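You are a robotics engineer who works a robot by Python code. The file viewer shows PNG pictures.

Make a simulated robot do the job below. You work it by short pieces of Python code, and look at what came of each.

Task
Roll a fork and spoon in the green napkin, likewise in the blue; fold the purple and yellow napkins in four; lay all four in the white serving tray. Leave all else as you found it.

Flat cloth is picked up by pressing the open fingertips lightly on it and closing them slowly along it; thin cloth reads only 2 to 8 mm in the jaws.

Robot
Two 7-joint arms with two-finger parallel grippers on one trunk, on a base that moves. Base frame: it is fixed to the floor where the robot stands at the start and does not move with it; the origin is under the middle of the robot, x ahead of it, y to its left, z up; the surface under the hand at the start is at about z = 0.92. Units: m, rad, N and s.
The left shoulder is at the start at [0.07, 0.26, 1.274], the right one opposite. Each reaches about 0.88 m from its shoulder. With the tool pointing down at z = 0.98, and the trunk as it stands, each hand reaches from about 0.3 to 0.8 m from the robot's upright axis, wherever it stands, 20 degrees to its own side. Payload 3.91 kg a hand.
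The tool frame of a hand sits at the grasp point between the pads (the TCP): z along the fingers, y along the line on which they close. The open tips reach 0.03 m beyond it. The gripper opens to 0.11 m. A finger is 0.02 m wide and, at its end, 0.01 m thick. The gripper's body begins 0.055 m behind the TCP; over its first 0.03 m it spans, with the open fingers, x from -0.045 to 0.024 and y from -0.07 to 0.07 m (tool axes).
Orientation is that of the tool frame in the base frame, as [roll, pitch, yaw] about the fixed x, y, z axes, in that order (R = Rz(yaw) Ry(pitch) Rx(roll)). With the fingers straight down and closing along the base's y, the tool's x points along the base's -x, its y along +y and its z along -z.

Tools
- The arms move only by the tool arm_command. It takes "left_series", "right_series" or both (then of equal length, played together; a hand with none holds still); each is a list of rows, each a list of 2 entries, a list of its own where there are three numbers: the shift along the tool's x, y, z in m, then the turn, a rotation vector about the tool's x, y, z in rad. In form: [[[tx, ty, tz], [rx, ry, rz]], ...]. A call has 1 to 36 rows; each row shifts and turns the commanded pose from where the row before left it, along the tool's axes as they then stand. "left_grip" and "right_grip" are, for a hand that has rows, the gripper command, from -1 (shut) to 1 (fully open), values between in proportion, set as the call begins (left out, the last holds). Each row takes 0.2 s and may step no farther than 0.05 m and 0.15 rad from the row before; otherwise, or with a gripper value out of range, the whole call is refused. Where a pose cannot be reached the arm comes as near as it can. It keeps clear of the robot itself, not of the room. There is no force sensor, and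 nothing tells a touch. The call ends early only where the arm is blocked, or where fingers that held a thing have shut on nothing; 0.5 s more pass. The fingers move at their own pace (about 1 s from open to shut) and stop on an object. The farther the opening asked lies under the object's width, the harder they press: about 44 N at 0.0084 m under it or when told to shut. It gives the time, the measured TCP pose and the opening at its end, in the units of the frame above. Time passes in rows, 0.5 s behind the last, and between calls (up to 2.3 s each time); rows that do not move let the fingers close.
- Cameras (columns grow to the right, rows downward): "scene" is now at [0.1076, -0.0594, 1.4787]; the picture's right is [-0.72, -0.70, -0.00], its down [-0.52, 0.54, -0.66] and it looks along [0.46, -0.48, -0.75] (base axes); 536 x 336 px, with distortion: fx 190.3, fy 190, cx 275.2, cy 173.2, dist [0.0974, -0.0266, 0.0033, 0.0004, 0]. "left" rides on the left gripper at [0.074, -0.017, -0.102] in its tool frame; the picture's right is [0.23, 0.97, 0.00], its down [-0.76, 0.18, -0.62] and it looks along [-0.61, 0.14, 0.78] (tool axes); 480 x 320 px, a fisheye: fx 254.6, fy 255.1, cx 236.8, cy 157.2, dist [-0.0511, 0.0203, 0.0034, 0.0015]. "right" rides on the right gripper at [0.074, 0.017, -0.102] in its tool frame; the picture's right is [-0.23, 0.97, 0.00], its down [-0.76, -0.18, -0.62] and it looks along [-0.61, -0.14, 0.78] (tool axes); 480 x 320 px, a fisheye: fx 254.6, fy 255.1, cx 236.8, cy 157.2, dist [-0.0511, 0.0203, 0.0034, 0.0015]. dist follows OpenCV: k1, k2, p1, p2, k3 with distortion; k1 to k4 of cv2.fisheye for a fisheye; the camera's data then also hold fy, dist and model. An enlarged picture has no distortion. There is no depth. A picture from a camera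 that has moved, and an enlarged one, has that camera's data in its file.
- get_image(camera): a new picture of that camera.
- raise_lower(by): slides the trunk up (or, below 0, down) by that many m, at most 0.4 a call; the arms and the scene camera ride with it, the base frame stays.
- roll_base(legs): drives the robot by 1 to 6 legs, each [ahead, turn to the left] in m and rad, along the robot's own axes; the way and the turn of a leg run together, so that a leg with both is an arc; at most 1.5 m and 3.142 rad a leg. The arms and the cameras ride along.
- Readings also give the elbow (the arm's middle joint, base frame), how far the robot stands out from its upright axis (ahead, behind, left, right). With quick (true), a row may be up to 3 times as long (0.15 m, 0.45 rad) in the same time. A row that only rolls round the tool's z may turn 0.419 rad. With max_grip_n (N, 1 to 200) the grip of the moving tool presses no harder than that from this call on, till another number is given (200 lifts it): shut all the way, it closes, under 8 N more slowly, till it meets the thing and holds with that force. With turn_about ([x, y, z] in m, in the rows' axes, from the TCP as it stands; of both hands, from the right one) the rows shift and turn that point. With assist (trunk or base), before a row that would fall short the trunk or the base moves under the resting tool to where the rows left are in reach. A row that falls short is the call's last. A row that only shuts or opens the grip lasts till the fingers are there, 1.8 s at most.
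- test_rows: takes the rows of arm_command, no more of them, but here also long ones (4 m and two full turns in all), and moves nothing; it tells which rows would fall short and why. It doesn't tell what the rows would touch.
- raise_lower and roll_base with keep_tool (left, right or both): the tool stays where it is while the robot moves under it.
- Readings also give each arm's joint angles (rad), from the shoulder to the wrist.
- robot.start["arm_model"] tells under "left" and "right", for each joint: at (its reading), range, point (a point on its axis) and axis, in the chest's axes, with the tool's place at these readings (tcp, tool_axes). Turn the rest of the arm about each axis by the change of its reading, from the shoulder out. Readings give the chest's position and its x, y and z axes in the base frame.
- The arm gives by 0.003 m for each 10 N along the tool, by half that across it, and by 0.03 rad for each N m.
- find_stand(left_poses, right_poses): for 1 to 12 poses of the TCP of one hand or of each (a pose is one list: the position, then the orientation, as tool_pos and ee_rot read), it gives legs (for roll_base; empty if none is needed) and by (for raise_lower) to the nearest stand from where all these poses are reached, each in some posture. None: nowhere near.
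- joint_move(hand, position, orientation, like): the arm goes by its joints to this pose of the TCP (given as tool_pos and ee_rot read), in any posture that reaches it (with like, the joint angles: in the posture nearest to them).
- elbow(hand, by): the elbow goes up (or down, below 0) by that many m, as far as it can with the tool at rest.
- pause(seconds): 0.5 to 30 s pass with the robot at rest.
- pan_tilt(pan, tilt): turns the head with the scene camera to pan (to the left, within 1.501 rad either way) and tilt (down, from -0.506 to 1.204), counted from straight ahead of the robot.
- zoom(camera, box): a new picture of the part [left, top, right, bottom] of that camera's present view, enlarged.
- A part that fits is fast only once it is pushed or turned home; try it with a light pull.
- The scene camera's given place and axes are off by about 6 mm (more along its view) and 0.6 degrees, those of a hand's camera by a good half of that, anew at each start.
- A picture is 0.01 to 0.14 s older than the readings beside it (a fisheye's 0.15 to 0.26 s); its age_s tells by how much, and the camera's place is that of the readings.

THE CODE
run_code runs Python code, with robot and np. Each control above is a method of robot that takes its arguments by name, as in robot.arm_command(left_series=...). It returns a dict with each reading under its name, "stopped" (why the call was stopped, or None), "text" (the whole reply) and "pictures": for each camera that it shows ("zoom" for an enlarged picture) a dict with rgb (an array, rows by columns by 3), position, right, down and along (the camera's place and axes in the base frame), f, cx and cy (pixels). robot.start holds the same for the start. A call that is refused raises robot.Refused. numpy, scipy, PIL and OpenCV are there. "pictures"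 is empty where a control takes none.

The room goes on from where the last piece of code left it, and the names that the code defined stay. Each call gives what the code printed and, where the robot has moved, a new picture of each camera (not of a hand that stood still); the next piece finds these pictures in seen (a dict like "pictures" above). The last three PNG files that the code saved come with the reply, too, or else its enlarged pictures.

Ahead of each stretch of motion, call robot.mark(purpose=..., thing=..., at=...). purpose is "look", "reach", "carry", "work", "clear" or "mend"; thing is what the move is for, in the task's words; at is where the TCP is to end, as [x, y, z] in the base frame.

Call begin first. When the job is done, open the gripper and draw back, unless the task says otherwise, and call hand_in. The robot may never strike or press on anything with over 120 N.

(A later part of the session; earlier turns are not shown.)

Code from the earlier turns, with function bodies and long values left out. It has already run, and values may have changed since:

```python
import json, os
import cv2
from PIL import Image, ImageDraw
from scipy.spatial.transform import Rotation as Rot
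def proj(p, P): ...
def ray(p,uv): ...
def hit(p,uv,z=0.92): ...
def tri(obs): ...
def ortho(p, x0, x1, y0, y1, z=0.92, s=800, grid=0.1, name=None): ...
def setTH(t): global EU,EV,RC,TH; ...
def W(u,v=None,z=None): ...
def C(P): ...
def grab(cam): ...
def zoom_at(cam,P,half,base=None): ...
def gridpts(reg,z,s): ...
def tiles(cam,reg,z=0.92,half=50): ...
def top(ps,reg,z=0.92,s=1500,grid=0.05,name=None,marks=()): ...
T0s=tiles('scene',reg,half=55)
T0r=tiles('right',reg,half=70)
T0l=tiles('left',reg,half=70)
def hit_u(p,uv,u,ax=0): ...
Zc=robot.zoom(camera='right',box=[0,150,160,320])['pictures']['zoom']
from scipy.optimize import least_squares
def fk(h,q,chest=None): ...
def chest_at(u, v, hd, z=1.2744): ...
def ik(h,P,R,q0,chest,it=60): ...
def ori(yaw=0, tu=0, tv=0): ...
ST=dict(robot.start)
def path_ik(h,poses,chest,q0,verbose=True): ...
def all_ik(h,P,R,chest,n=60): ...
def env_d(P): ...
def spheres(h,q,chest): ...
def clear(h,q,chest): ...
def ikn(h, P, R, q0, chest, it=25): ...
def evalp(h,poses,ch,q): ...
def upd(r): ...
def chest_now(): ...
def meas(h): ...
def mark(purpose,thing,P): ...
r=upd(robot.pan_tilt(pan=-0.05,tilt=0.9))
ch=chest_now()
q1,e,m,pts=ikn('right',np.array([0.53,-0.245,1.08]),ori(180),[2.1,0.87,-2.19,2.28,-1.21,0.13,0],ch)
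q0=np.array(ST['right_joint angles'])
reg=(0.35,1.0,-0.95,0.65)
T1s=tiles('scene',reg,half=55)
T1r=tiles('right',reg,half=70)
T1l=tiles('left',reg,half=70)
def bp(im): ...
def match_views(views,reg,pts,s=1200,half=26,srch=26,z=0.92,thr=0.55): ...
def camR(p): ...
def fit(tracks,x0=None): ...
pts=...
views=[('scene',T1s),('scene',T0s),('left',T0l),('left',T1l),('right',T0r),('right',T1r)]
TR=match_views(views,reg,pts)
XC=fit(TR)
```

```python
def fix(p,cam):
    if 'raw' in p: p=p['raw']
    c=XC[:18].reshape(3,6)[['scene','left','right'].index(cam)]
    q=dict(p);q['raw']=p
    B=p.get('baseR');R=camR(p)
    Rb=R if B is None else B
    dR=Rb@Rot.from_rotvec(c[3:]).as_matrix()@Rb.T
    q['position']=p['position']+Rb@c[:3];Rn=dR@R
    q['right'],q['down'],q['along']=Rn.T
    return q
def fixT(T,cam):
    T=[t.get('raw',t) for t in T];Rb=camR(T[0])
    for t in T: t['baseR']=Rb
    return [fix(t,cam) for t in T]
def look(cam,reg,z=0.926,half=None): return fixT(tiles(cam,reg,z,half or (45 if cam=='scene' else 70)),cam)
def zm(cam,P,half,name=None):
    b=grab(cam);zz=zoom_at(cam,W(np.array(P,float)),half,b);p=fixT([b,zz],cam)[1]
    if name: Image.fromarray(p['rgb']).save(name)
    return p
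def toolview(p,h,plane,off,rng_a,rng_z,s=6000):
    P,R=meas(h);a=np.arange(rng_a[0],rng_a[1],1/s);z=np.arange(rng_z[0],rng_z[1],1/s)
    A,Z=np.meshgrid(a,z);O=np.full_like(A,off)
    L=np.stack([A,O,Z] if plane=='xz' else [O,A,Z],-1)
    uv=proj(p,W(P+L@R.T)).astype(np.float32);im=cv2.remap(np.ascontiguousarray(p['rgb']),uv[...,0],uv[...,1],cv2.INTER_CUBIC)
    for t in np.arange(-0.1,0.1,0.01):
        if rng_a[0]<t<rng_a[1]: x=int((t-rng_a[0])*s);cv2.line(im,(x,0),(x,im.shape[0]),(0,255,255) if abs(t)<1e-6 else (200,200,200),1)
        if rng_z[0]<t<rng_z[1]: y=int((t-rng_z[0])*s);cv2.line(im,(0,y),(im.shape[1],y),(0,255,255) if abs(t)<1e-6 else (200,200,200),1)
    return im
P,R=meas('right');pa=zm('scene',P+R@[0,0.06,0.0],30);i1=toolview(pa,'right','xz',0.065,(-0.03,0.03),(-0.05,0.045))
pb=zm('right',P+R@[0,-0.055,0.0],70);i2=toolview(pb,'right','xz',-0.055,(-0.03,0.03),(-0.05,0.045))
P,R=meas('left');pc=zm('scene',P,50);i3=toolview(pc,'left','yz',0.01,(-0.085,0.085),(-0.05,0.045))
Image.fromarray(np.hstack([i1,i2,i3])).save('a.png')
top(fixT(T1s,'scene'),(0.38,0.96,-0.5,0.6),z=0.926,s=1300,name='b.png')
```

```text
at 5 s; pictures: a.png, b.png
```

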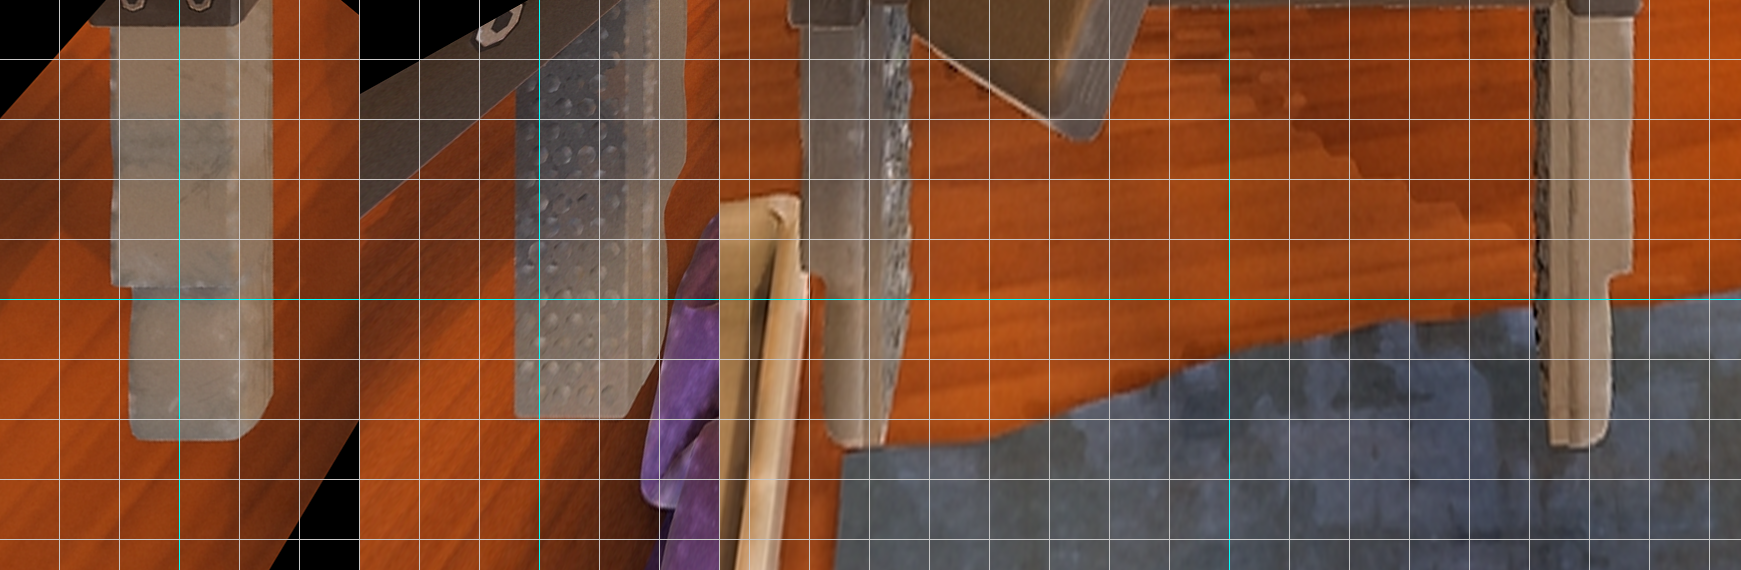

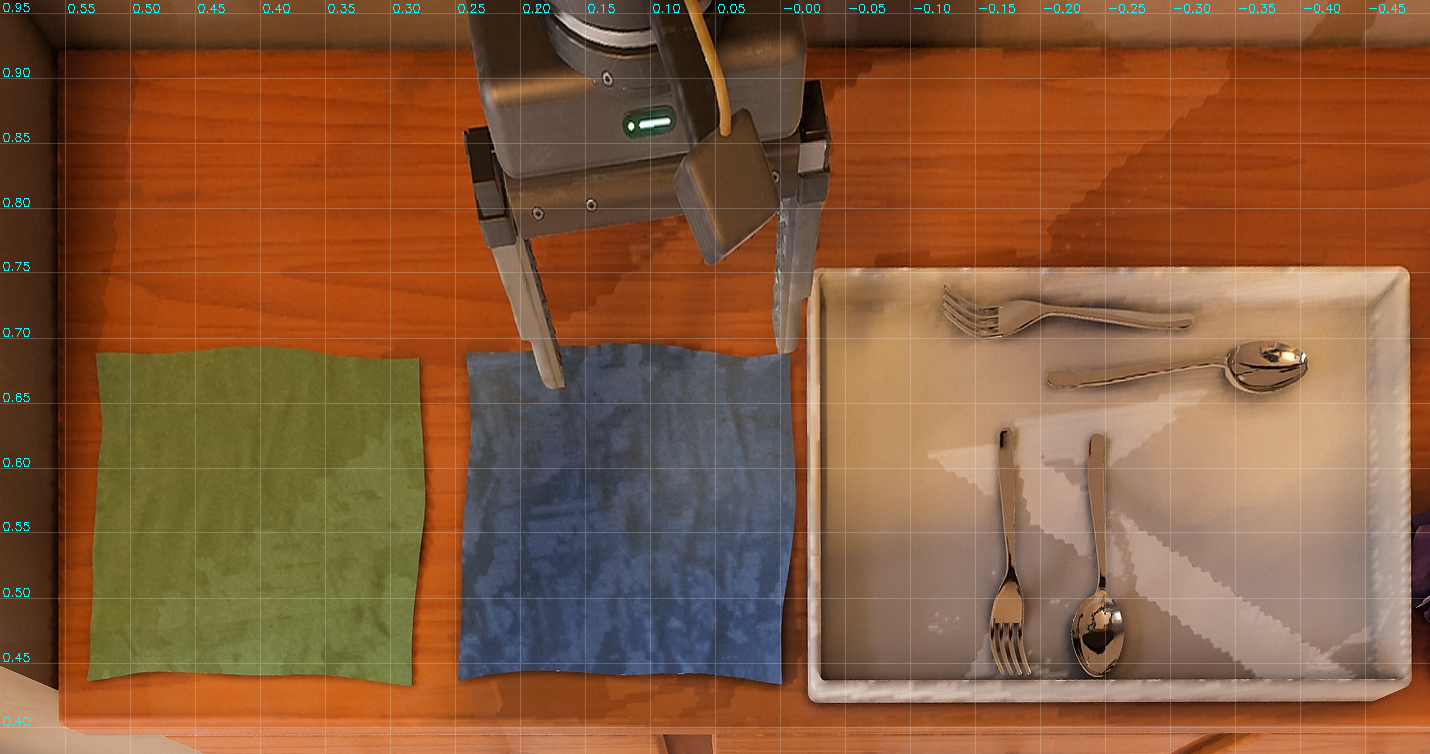

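```python
ps1=fixT(T1s,'scene')[0];Zc2=fixT([T0r[0],Zc],'right')[1];ps0=fixT(T0s,'scene')[0]
for u in (0.66,0.68,0.70,0.72):
    print(u,np.round(hit_u(ps1,[(116,75),(385,91)],u),3).tolist(),np.round(hit_u(ps0,[(255,82),(420,52)],u),3).tolist(),np.round(hit_u(Zc2,[(190,242)],u),3).tolist())
def env_d(P):
    P=np.atleast_2d(P);u,v,z=P.T
    def box(a,b): return np.where((a<0)&(b<0),np.maximum(a,b),np.hypot(np.maximum(a,0),np.maximum(b,0)))
    return np.stack([box(0.42-u,0.557-v),box(0.42-u,v+0.87),box(0.68-u,1.218-z),0.922-u],1)
from scipy.interpolate import PchipInterpolator
CMD={h:meas(h) for h in('left','right')}
def sync(*hs):
    for h in hs or ('left','right'): CMD[h]=meas(h)
def dense(start,wps,param=None,n=400,smooth=True):
    Ps=[np.array(start[0],float)];Rs=[start[1]]
    for w in wps:
        Ps.append(np.array(w[0],float));Rs.append(Rs[-1] if len(w)<2 or w[1] is None else w[1])
    Ps=np.array(Ps);rv=np.array([Rot.from_matrix(Rs[i+1]@Rs[i].T).as_rotvec() for i in range(len(Rs)-1)])
    if param is None:
        d=np.maximum(np.linalg.norm(np.diff(Ps,axis=0),axis=1),np.linalg.norm(rv,axis=1)*0.1)+1e-5;param=np.r_[0,np.cumsum(d)]/d.sum()
    t=np.linspace(0,1,n)
    P=PchipInterpolator(param,Ps)(t) if smooth and len(Ps)>2 else np.stack([np.interp(t,param,Ps[:,i]) for i in range(3)],1)
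    k=np.clip(np.searchsorted(param,t,side='right')-1,0,len(rv)-1);f=(t-param[k])/(param[k+1]-param[k])
    R=Rot.from_rotvec(rv[k]*f[:,None]).as_matrix()@np.array(Rs)[k]
    return P,R,param
def plan(left=None,right=None,step=0.04,astep=0.135,together=False,smooth=True,ease=True):
    D={};cost={};param=None
    for h,w in(('left',left),('right',right)):
        if w is None: continue
        P,R,pm=dense(CMD[h],w,param if together else None,smooth=smooth);param=pm;D[h]=(P,R)
        a=np.linalg.norm(Rot.from_matrix(R[1:]@R[:-1].transpose(0,2,1)).as_rotvec(),axis=1)
        cost[h]=np.maximum(np.linalg.norm(np.diff(P,axis=0),axis=1)/step,a/astep)+1e-7
    if together:
        c=np.max(list(cost.values()),0);cost={h:c for h in cost}
    tot=max(c.sum() for c in cost.values());N=int(np.ceil(tot+(1.0 if ease and tot>1.5 else 0)))
    w=np.ones(N)
    if ease and N>2: w[0]=w[-1]=0.5
    fr=np.cumsum(w)/w.sum();out={}
    for h,(P,R) in D.items():
        cc=np.r_[0,np.cumsum(cost[h])];ix=np.interp(fr*cc[-1],cc,np.arange(len(cc)));o=[]
        for x in ix:
            i=min(int(x),len(P)-2);f=x-i
            o.append((P[i]+(P[i+1]-P[i])*f,Rot.from_rotvec(f*Rot.from_matrix(R[i+1]@R[i].T).as_rotvec()).as_matrix()@R[i]))
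        out[h]=o
    return out
def torows(start,poses):
    p,R=start;rows=[]
    for P,Rn in poses:
        rows.append([[float(x) for x in R.T@(P-p)],[float(x) for x in Rot.from_matrix(R.T@Rn).as_rotvec()]]);p,R=P,Rn
    return rows
def check(pl,verbose=True,test=True):
    ch=chest_now();ok=True
    for h,poses in pl.items():
        q=np.array(ST[h+'_joint angles']);E=[];Cl=[];M=[]
        for P,R in poses:
            q,e,m,pts=ikn(h,P,R,q,ch,it=7);E.append(e);M.append(m);Cl.append(clear(h,q,ch))
        Cl=np.array(Cl)
        if verbose: print(h,len(poses),'rows; err %.3f margin %.2f'%(max(E),min(M)),'clear L/R/TV/back',np.round(Cl.min(0),3),Cl.argmin(0),'q',np.round(q,2),'elb',np.round(pts[3],2))
    if test:
        r=robot.test_rows(**{h+'_series':torows(CMD[h],p[:36]) for h,p in pl.items()});print('test:',r['text'][:600])
def run(pl,lg=None,rg=None,pre=0,post=0,**kw):
    pl={h:[CMD[h]]*pre+list(p)+[p[-1] if p else CMD[h]]*post for h,p in pl.items()}
    N=len(next(iter(pl.values())));r=None
    for a in range(0,N,36):
        args={h+'_series':torows(CMD[h],p[a:a+36]) for h,p in pl.items()}
        if a==0:
            if lg is not None: args['left_grip']=float(np.clip(lg/0.055-1,-1,1))
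            if rg is not None: args['right_grip']=float(np.clip(rg/0.055-1,-1,1))
        r=upd(robot.arm_command(**args,**kw))
        for h,p in pl.items(): CMD[h]=p[a:a+36][-1]
        if r['stopped']:
            print(r['text']);sync(*pl.keys());raise RuntimeError('stopped: '+str(r['stopped']))
    for h in pl:
        P,R=meas(h);print(h,'t%.1f'%ST['time_s'],'at',np.round(P,4),'dev mm',np.round((P-CMD[h][0])*1000,1),'rot',np.round(Rot.from_matrix(R@CMD[h][1].T).as_rotvec(),3),'w',ST[h+'_width'],'elb',np.round(C(ST[h+'_elbow']),2),'cl',np.round(clear(h,ST[h+'_joint angles'],chest_now())[:3],3))
    return r
def go(left=None,right=None,lg=None,rg=None,pre=0,post=0,kw={},**pk): return run(plan(left,right,**pk),lg,rg,pre,post,**kw)
def grip(lg=None,rg=None,n=1,**kw): return run({h:[] for h,g in(('left',lg),('right',rg)) if g is not None},lg,rg,0,n,**kw)
ZT=0.9236;TIP=0.024
ch=chest_now()
for z in (1.2744,1.20):
  ch2=chest_at(0.077,0.023,9,z)
  for yw,tl in ((0,50),(-15,55)):
    Rl=Rot.from_euler('z',yw,degrees=True).as_matrix()@ori(180,tl)
    evalp('left',[((0.62,0.13,0.95),Rl),((0.85,0.13,0.95),Rl)],ch2,[1.9,0,-2.3,1.6,-0.8,0,0])
  for yw,tl in ((0,50),(25,50)):
    Rl=Rot.from_euler('z',yw,degrees=True).as_matrix()@ori(180,tl)
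    evalp('right',[((0.62,0.11,0.95),Rl),((0.85,0.11,0.95),Rl)],ch2,[1.9,0,-2.3,1.6,-0.8,0,0])
```

```text
0.66 [[0.66, 0.48, 1.228], [0.66, -0.166, 1.234]] [[0.66, -0.163, 1.236], [0.66, -0.756, 1.235]] [[0.66, -0.445, 1.223]]
0.68 [[0.68, 0.499, 1.217], [0.68, -0.175, 1.224]] [[0.68, -0.169, 1.227], [0.68, -0.784, 1.226]] [[0.68, -0.457, 1.222]]
0.7 [[0.7, 0.519, 1.207], [0.7, -0.184, 1.213]] [[0.7, -0.175, 1.218], [0.7, -0.812, 1.217]] [[0.7, -0.469, 1.22]]
0.72 [[0.72, 0.538, 1.196], [0.72, -0.193, 1.203]] [[0.72, -0.18, 1.209], [0.72, -0.84, 1.208]] [[0.72, -0.481, 1.219]]
l (0.62, 0.13, 0.95) e0.000 m0.27 q [ 1.57  0.01 -2.07  1.85 -1.19 -1.    0.14] elb [0.48 0.33 1.26] cl [0.15  0.924 0.117]
l (0.85, 0.13, 0.95) e0.000 m0.32 q [ 1.37 -0.08 -1.77  0.76 -0.56 -0.53 -1.08] elb [0.48 0.29 1.19] cl [0.19  0.924 0.035]
l (0.62, 0.13, 0.95) e0.000 m0.57 q [ 1.39  0.34 -1.95  1.95 -0.41 -1.11 -0.99] elb [0.44 0.44 1.2 ] cl [0.034 0.942 0.147]
l (0.85, 0.13, 0.95) e0.000 m0.45 q [ 1.31  0.05 -1.72  0.9  -0.34 -0.41 -1.4 ] elb [0.47 0.34 1.17] cl [0.139 0.942 0.062]
r (0.62, 0.11, 0.95) e0.000 m0.07 q [ 1.67 -0.33 -2.26  1.66 -1.38 -0.68  0.74] elb [ 0.51 -0.02  1.29] cl [0.36  0.628 0.09 ]
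r (0.85, 0.11, 0.95) e0.000 m0.30 q [ 1.38 -0.1  -1.78  0.74 -0.75 -0.7  -0.76] elb [ 0.54 -0.1   1.2 ] cl [0.371 0.628 0.018]
r (0.62, 0.11, 0.95) e0.000 m0.42 q [ 1.49  0.1  -1.95  1.85 -1.05 -1.05 -0.22] elb [ 0.56 -0.17  1.23] cl [0.401 0.61  0.04 ]
r (0.85, 0.11, 0.95) e0.000 m0.51 q [ 1.38  0.11 -1.79  0.98 -0.49 -0.47 -1.17] elb [ 0.56 -0.18  1.2 ] cl [0.401 0.607 0.022]
l (0.62, 0.13, 0.95) e0.000 m0.28 q [ 1.84 -0.06 -2.15  1.97 -1.19 -0.8   0.34] elb [0.48 0.3  1.29] cl [0.177 0.924 0.125]
l (0.85, 0.13, 0.95) e0.000 m0.34 q [ 1.53 -0.06 -1.79  0.89 -0.72 -0.5  -0.91] elb [0.48 0.3  1.18] cl [0.178 0.924 0.03 ]
l (0.62, 0.13, 0.95) e0.000 m0.47 q [ 1.63  0.26 -1.93  2.05 -0.87 -1.03 -0.45] elb [0.46 0.42 1.21] cl [0.059 0.942 0.137]
l (0.85, 0.13, 0.95) e0.000 m0.49 q [ 1.47  0.09 -1.74  1.04 -0.48 -0.43 -1.24] elb [0.48 0.35 1.16] cl [0.123 0.942 0.057]
r (0.62, 0.11, 0.95) e0.000 m0.06 q [ 1.91 -0.34 -2.23  1.79 -1.34 -0.51  0.79] elb [ 0.49 -0.02  1.3 ] cl [0.365 0.628 0.105]
r (0.85, 0.11, 0.95) e0.000 m0.31 q [ 1.55 -0.09 -1.82  0.85 -0.93 -0.63 -0.58] elb [ 0.55 -0.1   1.18] cl [0.371 0.628 0.019]
r (0.62, 0.11, 0.95) e0.000 m0.35 q [ 1.78  0.   -2.06  1.97 -1.11 -0.85  0.1 ] elb [ 0.55 -0.14  1.27] cl [0.401 0.622 0.049]
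r (0.85, 0.11, 0.95) e0.000 m0.54 q [ 1.54  0.14 -1.81  1.1  -0.63 -0.45 -1.01] elb [ 0.56 -0.18  1.18] cl [0.401 0.603 0.022]
at 5 s; pictures: none, as the robot has not moved
```

```python
sync()
pl=plan(left=[((0.565,0.10,1.07),ori(95,18)),((0.622,0.12,0.985),ori(170,46)),((0.633,0.12,0.9505),ori(180,50))],astep=0.148)
check(pl)
mark('reach','blue napkin',(0.633,0.12,0.9505))
run(pl)
print(ST['left_joint angles'])
```

```text
left 22 rows; err 0.000 margin 0.26 clear L/R/TV/back [0.143 0.862 0.078 0.284] [15  7  6 21] q [ 1.59 -0.02 -2.1   1.79 -1.12 -0.96  0.09] elb [0.48 0.32 1.27]
test: every row is in reach
left t9.5 at [0.6324 0.1204 0.9505] dev mm [-0.6  0.4  0. ] rot [-0.002  0.004  0.003] w 0.11 elb [0.48 0.3  1.28] cl [0.173 0.915 0.115]
[1.642, -0.054, -2.168, 1.801, -1.082, -0.923, 0.152]
at 10 s; pictures: scene, left
```

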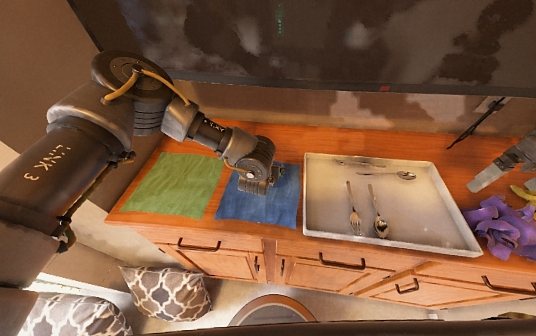

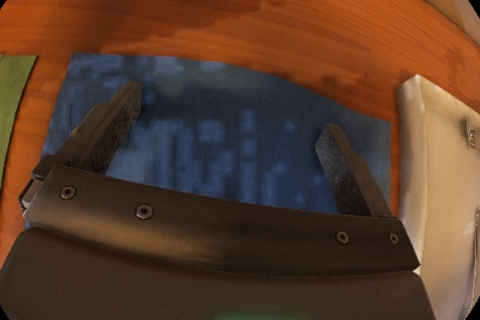

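```python
regb=(0.38,0.98,-0.3,0.5)
T2l=tiles('left',(0.55,0.92,-0.1,0.4),half=80)
pts2=[(u,v,1) for u in np.arange(0.60,0.70,0.015) for v in np.arange(0.0,0.26,0.02)]+[(u,v,0) for u in np.arange(0.73,0.9,0.03) for v in np.arange(0.02,0.4,0.03)]
TR2=match_views([('left',T2l),('left',T1l),('scene',T1s),('right',T1r),('scene',T0s)],regb,pts2,z=0.925)
TR2=[t for t in TR2 if any(o[1] is T2l[0] for o in t[1])];print(len(TR2))
XC=fit(TR+TR2*3,XC)
top(fixT(T2l,'left'),(0.55,0.8,-0.05,0.32),z=XC[19],s=3000,name='a.png');top(fixT(T1l,'left'),(0.55,0.8,-0.05,0.32),z=XC[19],s=3000,name='b.png')
```

```text
38
n 1315 med 0.0005348558532725896 p90 0.002341328932966177 [304 930  81] [564 487 264]
[[ 0.0007  0.001   0.0049 -0.0027 -0.0004 -0.0111]
 [ 0.0011  0.0015  0.0013 -0.001   0.0034 -0.0047]
 [ 0.0009 -0.0015 -0.0013  0.0056 -0.0005 -0.0049]] [0.9244 0.9269 0.929 ]
at 10 s; pictures: a.png, b.png
```

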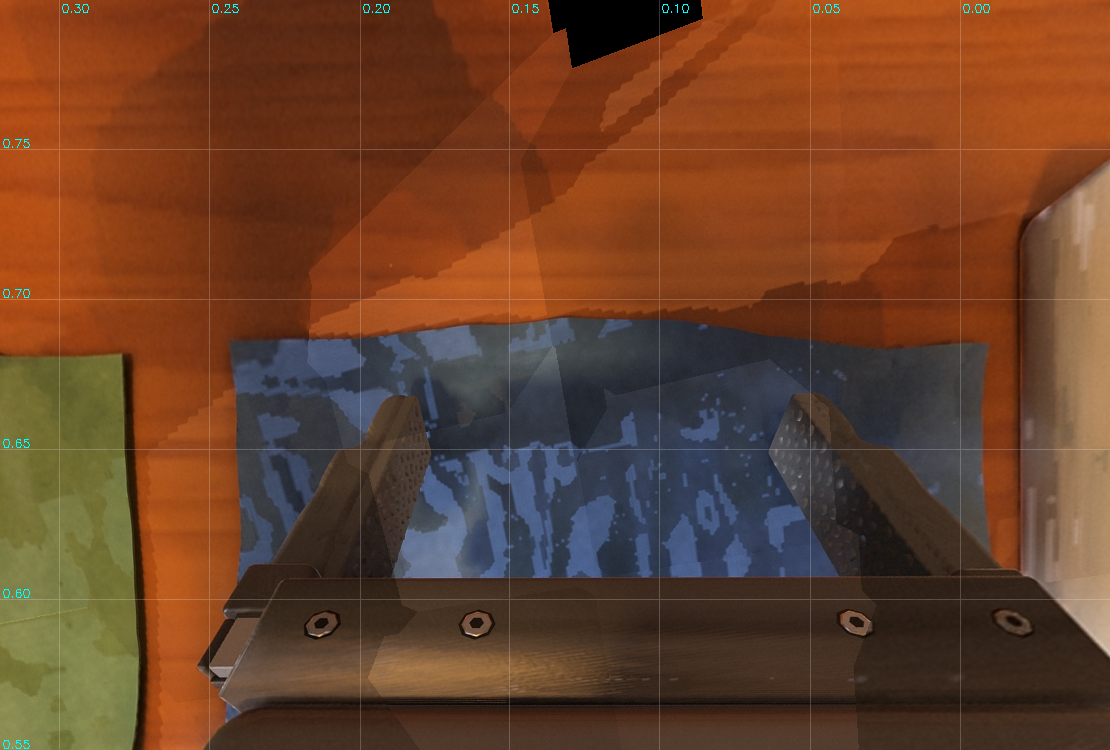

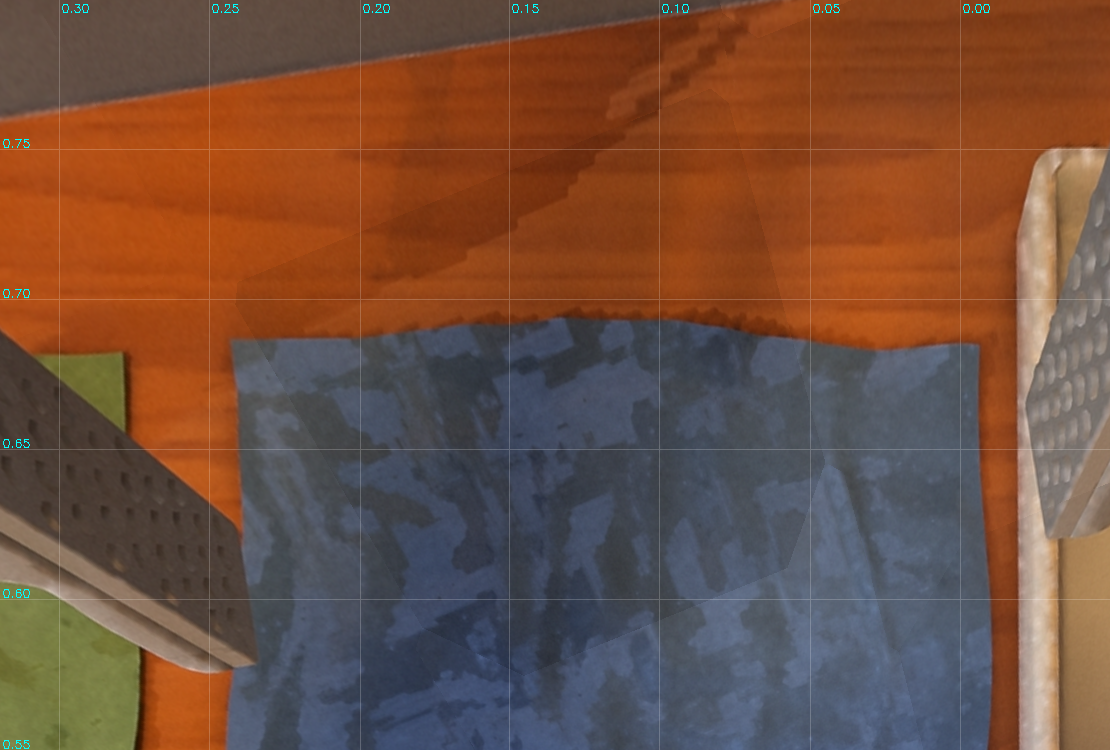

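```python
mark('reach','blue napkin',(0.633,0.12,0.9455))
go(left=[((0.633,0.12,0.9455),)],step=0.003,ease=False)
print(ST['left_joint angles'])
```

```text
left t10.3 at [0.6326 0.1205 0.9484] dev mm [-0.4  0.5  2.9] rot [ 0.001 -0.003  0.001] w 0.11 elb [0.48 0.3  1.28] cl [0.173 0.915 0.116]
[1.635, -0.054, -2.175, 1.794, -1.073, -0.932, 0.141]
at 10 s; pictures: scene
```

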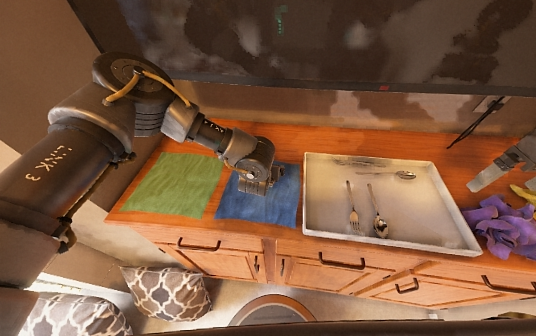

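```python
pl=plan(left=[((0.655,0.121,0.9462),),((0.853,0.127,0.9462),)],step=0.018)
check(pl)
mark('carry','blue napkin',(0.853,0.127,0.9462))
run(pl)
```

```text
left 14 rows; err 0.000 margin 0.29 clear L/R/TV/back [0.136 0.914 0.037 0.064] [ 5  0 12 13] q [ 1.37 -0.11 -1.82  0.71 -0.55 -0.49 -1.05] elb [0.47 0.28 1.19]
test: every row is in reach
left t13.5 at [0.8527 0.1269 0.9482] dev mm [-0.3 -0.1  2. ] rot [0.002 0.002 0.002] w 0.11 elb [0.48 0.26 1.22] cl [0.218 0.921 0.032]
at 14 s; pictures: scene, left
```

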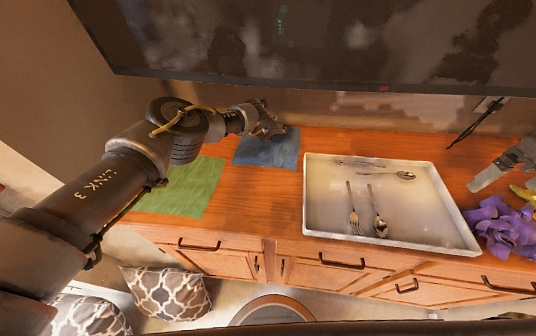

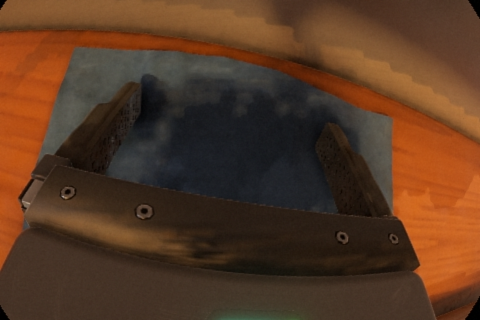

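```python
Ts=look('scene',(0.38,0.95,-0.05,0.57));top(Ts,(0.38,0.95,-0.1,0.58),z=0.9265,s=1400,name='a.png')
pl=plan(left=[((0.84,0.13,0.975),ori(180,50)),((0.70,0.20,1.0),ori(205,32)),((0.585,0.30,0.99),ori(260,5)),((0.56,0.312,0.949),ori(270))],astep=0.148)
check(pl)
evalp('left',[((0.56,0.312,0.949),ori(270)),((0.53,0.2,0.949),ori(270)),((0.53,0.045,0.949),ori(270)),((0.42,0.235,0.949),ori(270)),((0.635,0.235,0.949),ori(270))],chest_now(),[1.8,0.1,-2.1,1.7,-1.1,0,1.5])
```

```text
left 15 rows; err 0.000 margin 0.22 clear L/R/TV/back [-0.005  0.922 -0.009  0.07 ] [13  0  2  0] q [ 1.73  0.45 -2.07  1.74 -1.12  0.07  1.12] elb [0.43 0.48 1.32]
test: every row is in reach
l (0.56, 0.312, 0.949) e0.000 m0.39 q [ 1.75  0.43 -2.12  1.75 -1.08  0.08  1.13] elb [0.43 0.48 1.32] cl [-1.000e-03  1.124e+00  7.100e-02]
l (0.53, 0.2, 0.949) e0.000 m0.41 q [ 1.76  0.2  -2.1   1.84 -1.05  0.05  1.45] elb [0.47 0.4  1.33] cl [0.082 1.012 0.099]
l (0.53, 0.045, 0.949) e0.000 m0.22 q [ 1.73 -0.18 -2.03  1.58 -1.08  0.15  1.61] elb [0.48 0.25 1.32] cl [0.225 0.857 0.107]
l (0.42, 0.235, 0.949) e0.000 m0.23 q [ 1.77  0.31 -2.14  2.28 -1.06 -0.16  1.72] elb [0.45 0.43 1.33] cl [0.042 1.047 0.149]
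l (0.635, 0.235, 0.949) e0.000 m0.39 q [ 1.71  0.15 -2.12  1.36 -1.08  0.24  1.08] elb [0.47 0.38 1.31] cl [0.097 1.041 0.007]
at 14 s; pictures: scene, a.png
```

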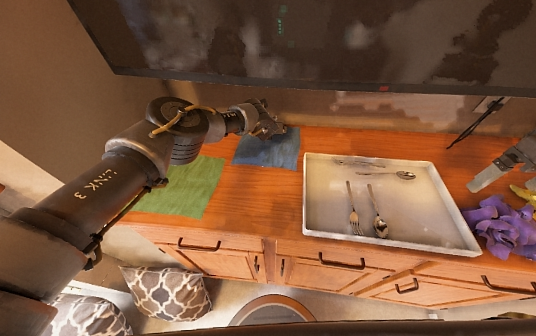

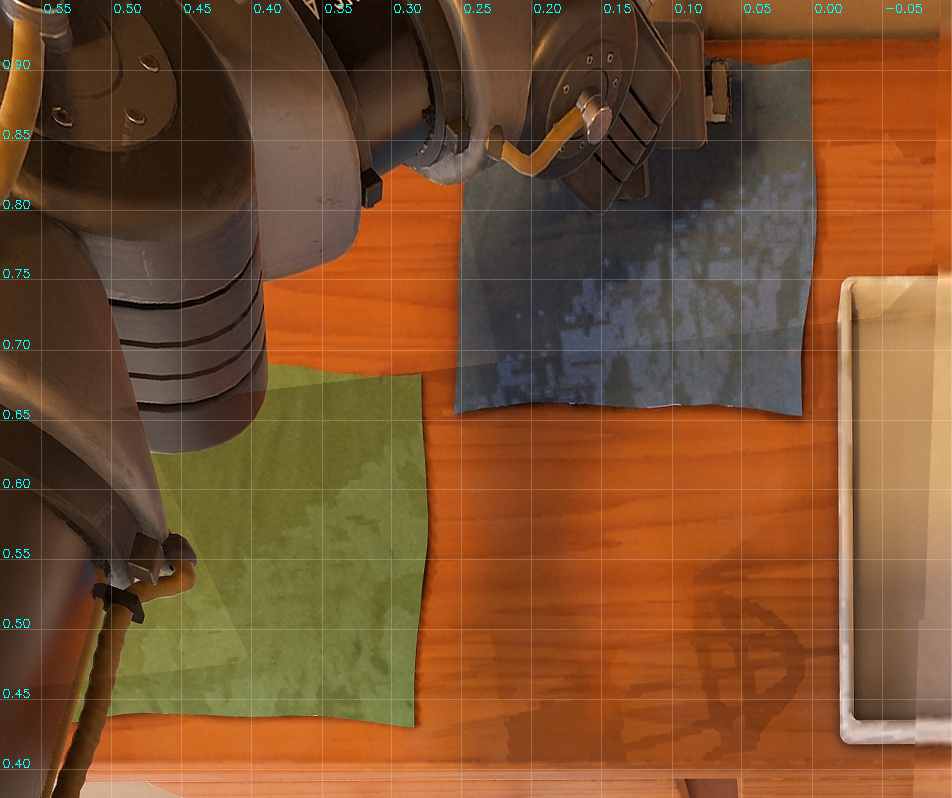

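```python
def zc(R,surf=0.9268):
    # TCP height at which the lowest fingertip corner meets the surface (closing axis level)
    return surf+0.024*abs(R[2,2])+0.009*abs(R[2,0])
pl0=plan(left=[((0.864,0.127,0.9462),)],step=0.012,ease=False)
mark('carry','blue napkin',(0.864,0.127,0.9462));run(pl0)
Rg=ori(270,0,18);Pg=(0.56,0.305,zc(Rg)-0.002)
pl=plan(left=[((0.85,0.128,0.966),ori(180,52)),((0.72,0.16,0.985),ori(185,48)),((0.60,0.26,0.995),ori(245,15,14)),((0.562,0.30,0.968),ori(270,0,18)),(Pg,Rg)],astep=0.148)
check(pl)
```

```text
left t14.1 at [0.8638 0.1266 0.9481] dev mm [-0.2 -0.4  1.9] rot [0.002 0.002 0.002] w 0.11 elb [0.48 0.24 1.21] cl [0.233 0.92  0.032]
left 17 rows; err 0.000 margin 0.11 clear L/R/TV/back [0.088 0.922 0.016 0.063] [4 0 1 0] q [ 1.8   0.17 -2.26  1.71 -1.2   0.07  1.32] elb [0.47 0.39 1.34]
test: every row is in reach
at 14 s; pictures: scene, left
```

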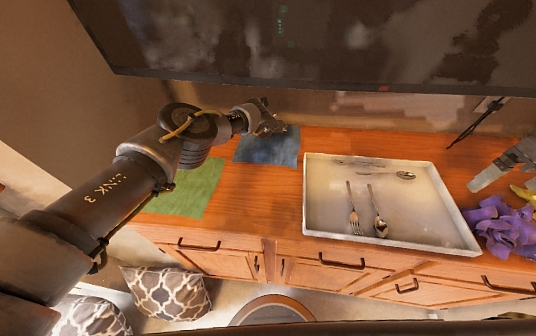

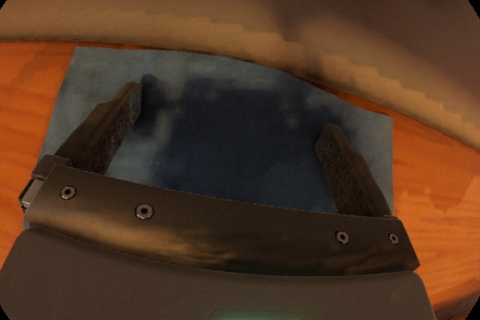

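```python
mark('reach','green napkin',Pg);run(pl);print(ST['left_joint angles'])
```

```text
left t18.0 at [0.5599 0.3038 0.9528] dev mm [-0.1 -1.2  2.4] rot [ 0.002 -0.002  0.001] w 0.1099 elb [0.47 0.4  1.33] cl [0.083 1.035 0.07 ]
[1.778, 0.192, -2.197, 1.707, -1.271, 0.047, 1.309]
at 18 s; pictures: scene, left
```

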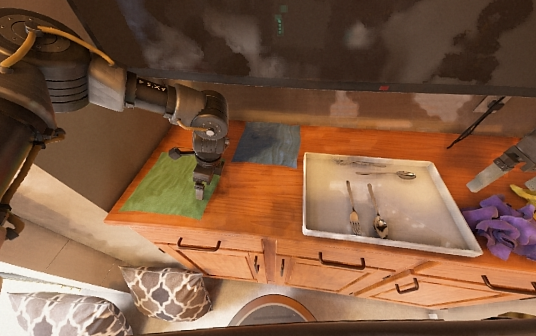

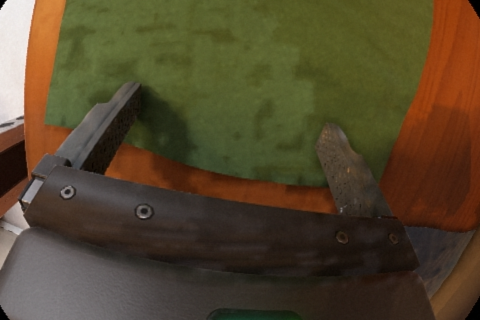

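```python
R1=ori(270,0,16);R2=ori(270,0,6)
pl=plan(left=[((0.536,0.292,zc(Rg)-0.0018),Rg),((0.532,0.25,zc(R1)-0.0018),R1),((0.532,0.040,zc(R2)-0.0018),R2)],step=0.02)
check(pl)
mark('carry','green napkin',pl['left'][-1][0]);run(pl)
```

```text
left 16 rows; err 0.000 margin 0.12 clear L/R/TV/back [0.085 0.828 0.078 0.295] [ 0 15  0  0] q [ 1.76 -0.28 -2.08  1.5  -1.13  0.22  1.62] elb [0.47 0.21 1.33]
test: every row is in reach
left t21.6 at [0.5322 0.0404 0.952 ] dev mm [0.2 0.4 2.2] rot [ 0.005 -0.002  0.007] w 0.11 elb [0.48 0.22 1.32] cl [0.251 0.827 0.108]
at 22 s; pictures: scene, left
```

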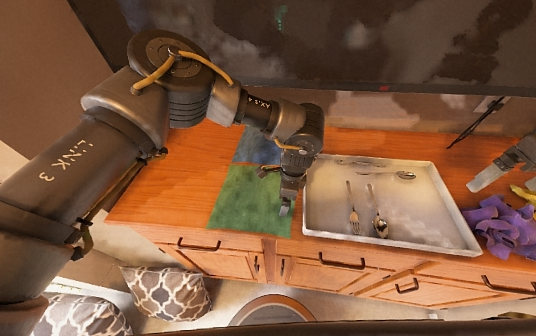

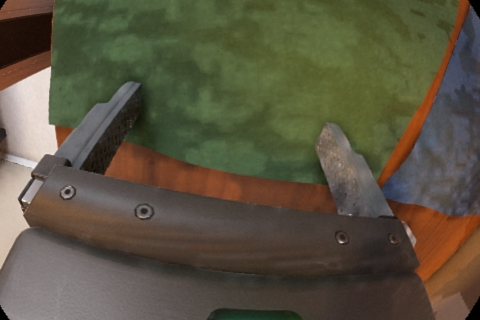

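```python
pl=plan(left=[((0.53,0.048,0.985),),((0.42,0.27,1.04),ori(270))]);check(pl)
mark('clear','green napkin',(0.42,0.27,1.04));run(pl,lg=0.11)
def jmove(h,P,R,like):
    r=upd(robot.joint_move(hand=h,position=[float(x) for x in W(np.array(P,float))],orientation=[float(x) for x in Rot.from_matrix(RC@R).as_euler('xyz')],like=[float(x) for x in like]))
    sync(h);print(h,np.round(meas(h)[0],4),ST[h+'_joint angles'],ST['time_s']);return r
ch=chest_now();Pq=np.array([0.535,-0.243,1.07])
q1,e,m,pts=ikn('right',Pq,ori(180),[2.2,0.86,-2.2,2.29,-1.21,0.2,0],ch)
q0=np.array(ST['right_joint angles'])
lo=min(fk('right',q0+(q1-q0)*s,ch)[0][2] for s in np.linspace(0,1,21));print(lo,np.round(q1,2))
assert lo>1.01
mark('reach','spoon',Pq);jmove('right',Pq,ori(180),q1)
```

```text
left 9 rows; err 0.000 margin 0.12 clear L/R/TV/back [0.004 0.831 0.099 0.315] [8 0 1 0] q [ 2.04  0.43 -2.11  2.39 -1.04  0.07  1.7 ] elb [0.4  0.47 1.42]
test: every row is in reach
left t23.8 at [0.4199 0.2693 1.0398] dev mm [-0.1 -0.7 -0.2] rot [ 0.004 -0.004 -0.002] w 0.11 elb [0.41 0.49 1.39] cl [-0.012  1.081  0.192]
1.012863917396777 [ 2.18  0.86 -2.2   2.27 -1.21  0.2  -0.09]
right [ 0.5355 -0.2432  1.0698] [2.133, 0.871, -2.138, 2.267, -1.258, 0.197, -0.089] 28.9
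at 29 s; pictures: scene, right, left
```

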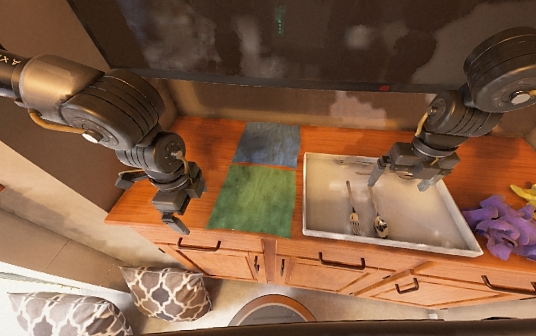

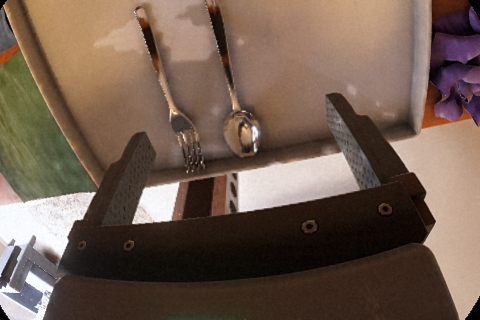

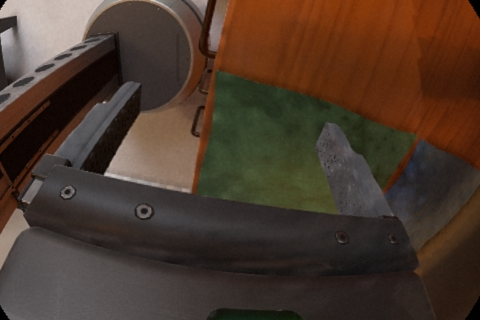

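```python
print(ST['stands out'])
rg_=(0.42,0.66,-0.29,-0.13)
T3r=tiles('right',rg_,half=60)
ims=[top(fixT(T,c),rg_,z=0.929,s=3000,grid=0.02) for T,c in((T3r,'right'),(T1r,'right'),(T1l,'left'))]
Image.fromarray(np.hstack(ims)).save('a.png')
for T,c in((T3r,'right'),(T1r,'right'),(T1l,'left')): print(C(fixT(T,c)[0]['position']))
Ts=look('scene',(0.38,0.95,-0.05,0.57));top(Ts,(0.38,0.95,-0.1,0.58),z=0.9265,s=1400,name='b.png')
```

```text
[0.51, 0.28, 0.48, 0.61]
[ 0.61118822 -0.2619619   1.17261273]
[ 0.42872134 -0.40624294  1.23921288]
[0.46200233 0.04482621 1.23177679]
at 29 s; pictures: a.png, b.png
```

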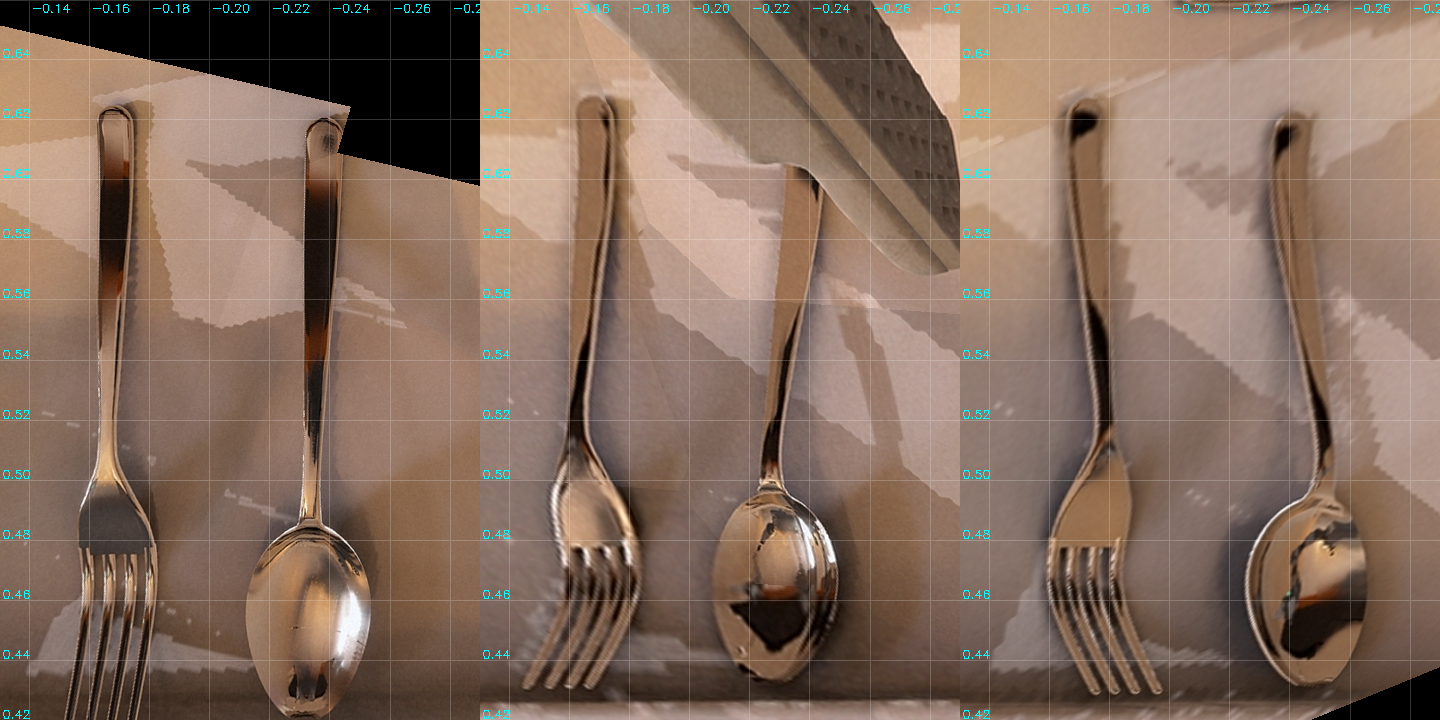

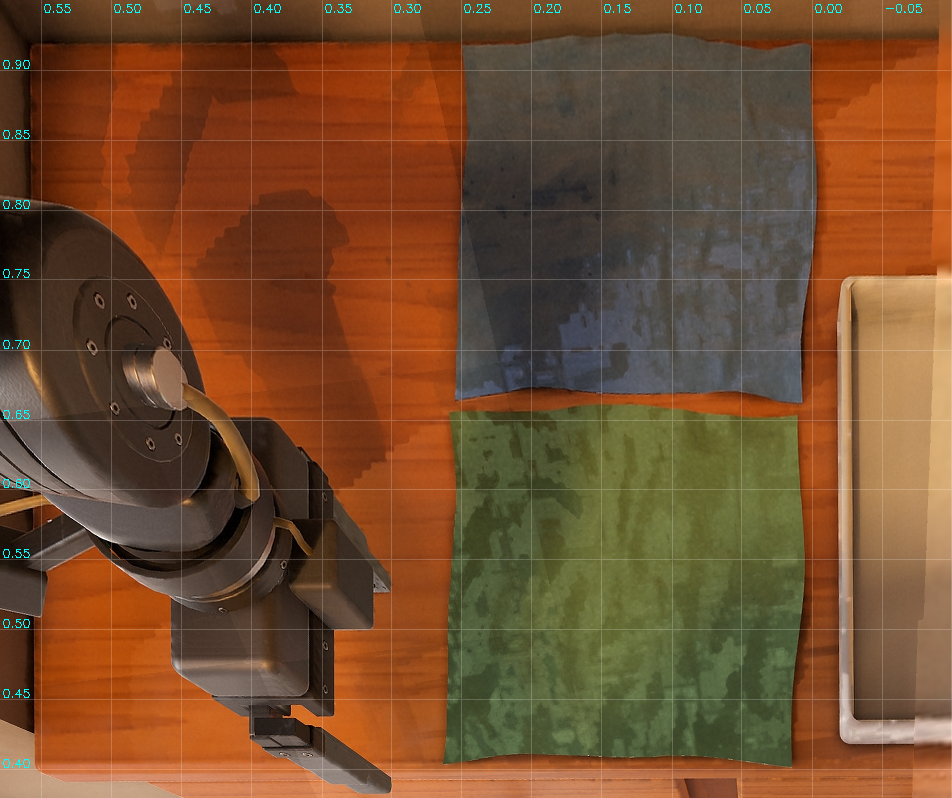

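```python
Ps=np.array([0.525,-0.2365,0.956]);Rs=ori(179)
mark('reach','spoon',Ps)
go(right=[((0.526,-0.2365,1.0),Rs),(Ps,Rs)],rg=0.034,step=0.025)
grip(rg=0,max_grip_n=20)
```

```text
right t30.5 at [ 0.525  -0.2362  0.9557] dev mm [ 0.   0.3 -0.3] rot [ 0.002 -0.     0.   ] w 0.0338 elb [ 0.49 -0.44  1.32] cl [0.716 0.346 0.091]
right t32.2 at [ 0.5246 -0.2364  0.9556] dev mm [-0.4  0.1 -0.4] rot [ 0.002 -0.005  0.   ] w 0.0 elb [ 0.49 -0.44  1.32] cl [0.717 0.345 0.093]
at 32 s; pictures: scene, right
```

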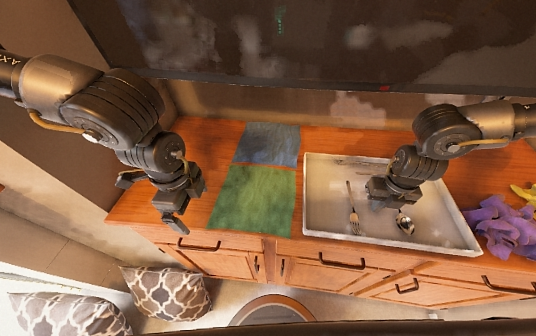

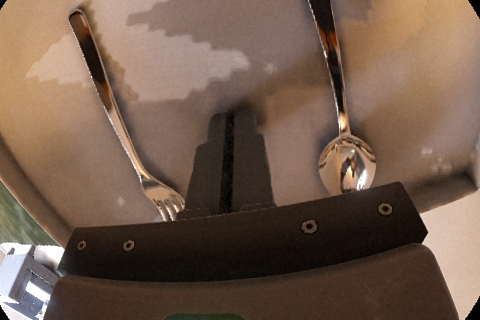

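```python
fs=sorted(os.listdir('pics'));print(len(fs),fs[-12:])
rg_=(0.42,0.66,-0.36,-0.13)
T4r=look('right',rg_,half=70);top(T4r,rg_,z=0.935,s=3000,grid=0.02,name='a.png')
zm('scene',(0.525,-0.25,0.94),45,'b.png')
zm('left',(0.525,-0.25,0.94),40,'c.png')
```

```text
430 ['202_zoom.json', '202_zoom.png', '203_zoom.json', '203_zoom.png', '204_zoom.json', '204_zoom.png', '207_left.json', '207_left.png', '207_right.json', '207_right.png', '207_scene.json', '207_scene.png']
at 32 s; pictures: a.png, b.png, c.png
```

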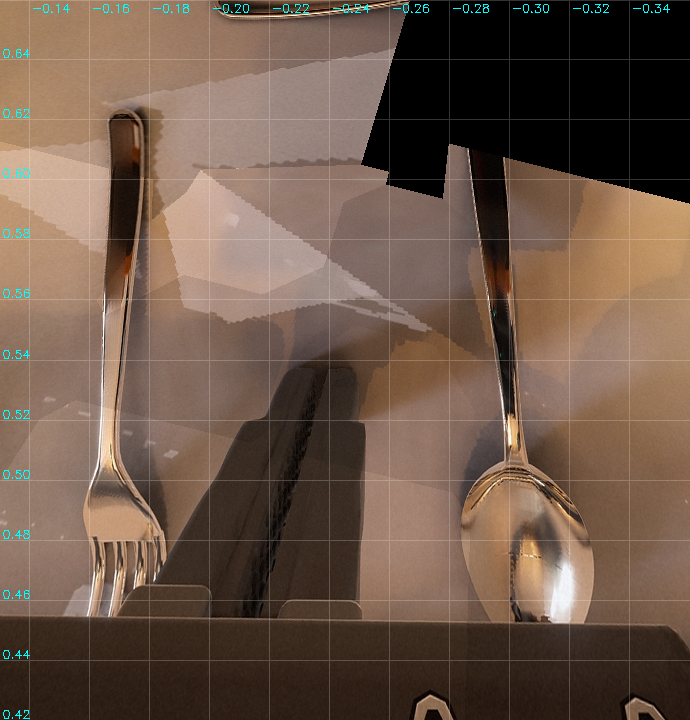

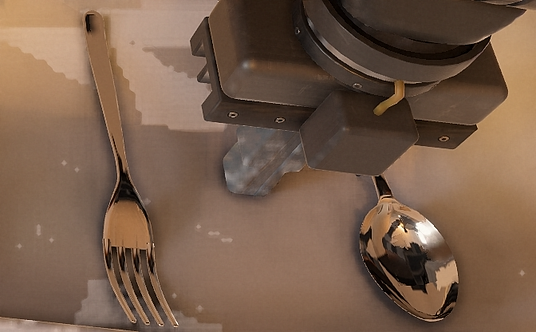

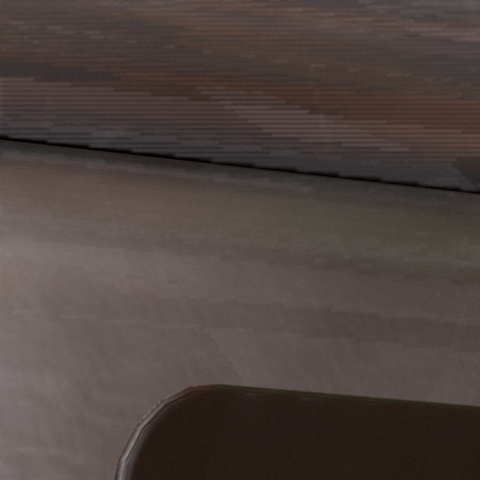

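```python
Ps=np.array([0.556,-0.2965,0.9515]);Rs=ori(185)
mark('mend','spoon',Ps)
r=go(right=[((0.528,-0.243,0.982),),((0.553,-0.293,0.984),Rs),((0.556,-0.2965,0.968),Rs),(Ps,Rs)],rg=0.03,step=0.02)
def cu(h,name='a.png',half=60,off=(0,0,0.02)):
    P,R=meas(h);return zm(h,P+R@np.array(off),half,name)
cu('right',half=55);zm('scene',Ps-[0,0,0.02],25,'b.png')
```

```text
right t34.0 at [ 0.5561 -0.2961  0.9556] dev mm [0.1 0.4 4.1] rot [ 0.    -0.005  0.003] w 0.03 elb [ 0.46 -0.49  1.32] cl [0.754 0.305 0.066]
at 34 s; pictures: scene, right, a.png, b.png
```

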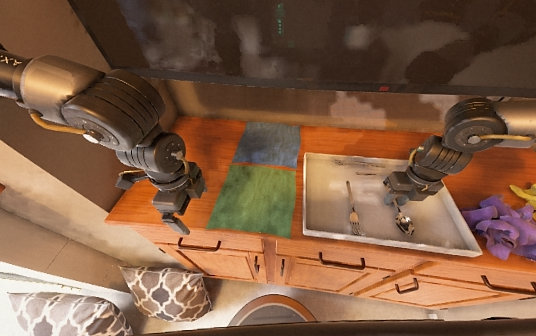

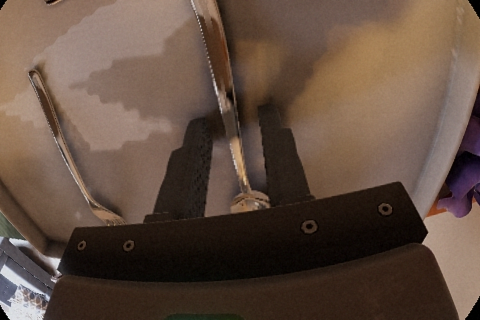

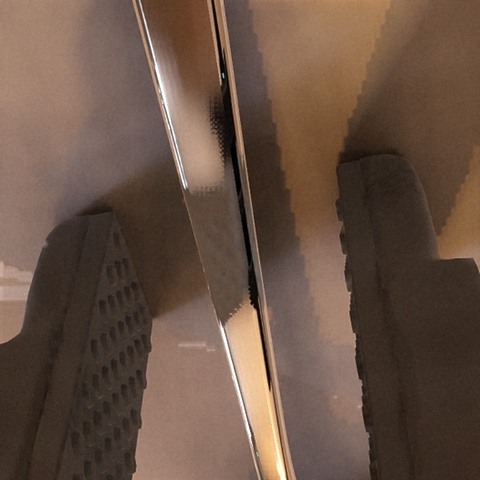

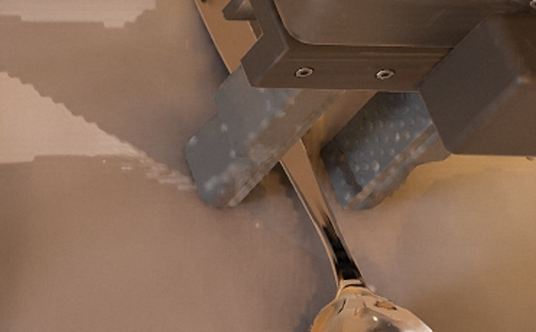

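```python
mark('reach','spoon',(0.556,-0.2965,0.9566))
go(right=[((0.556,-0.2968,0.9566),)],rg=0.018,step=0.01,ease=False)
r=grip(rg=0,max_grip_n=7);print(r['text'])
cu('right',half=70)
```

```text
right t35.0 at [ 0.5562 -0.2966  0.9562] dev mm [ 0.2  0.2 -0.4] rot [ 0.001 -0.002  0.005] w 0.018 elb [ 0.46 -0.49  1.32] cl [0.754 0.304 0.065]
right t36.0 at [ 0.5563 -0.2968  0.9561] dev mm [ 0.3 -0.  -0.5] rot [0.    0.    0.005] w 0.0072 elb [ 0.46 -0.49  1.32] cl [0.754 0.304 0.065]
time_s: 36.0
left_tool_pos: [0.4933, 0.0744, 1.0397]
left_ee_rot: [3.138, -0.004, 1.15]
left_width: 0.11
left_joint angles: [1.93, 0.48, -1.937, 2.4, -1.213, 0.073, 1.719]
left_elbow: [0.573, 0.2801, 1.387]
right_tool_pos: [0.3866, -0.4981, 0.9561]
right_ee_rot: [3.142, 0.0, -0.328]
right_width: 0.0072
right_joint angles: [1.833, 0.988, -2.176, 2.075, -1.164, -0.056, -0.476]
right_elbow: [0.218, -0.63, 1.317]
right joints allow a turn about the tool's z of: [3.491, -2.443]
trunk travel left (down, up): [-0.784, 0.156]
robot x, y, heading: [0.0773, -0.0108, -0.264]
stands out: [0.52, 0.28, 0.48, 0.64]
chest position: [0.0792, -0.0104, 1.2745]
chest axes: [[0.965, -0.2624, 0.0], [0.2624, 0.965, 0.0001], [0.0, -0.0001, 1.0]]
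head pan, tilt: [-0.051, 0.901]
at 36 s; pictures: scene, right, a.png
```

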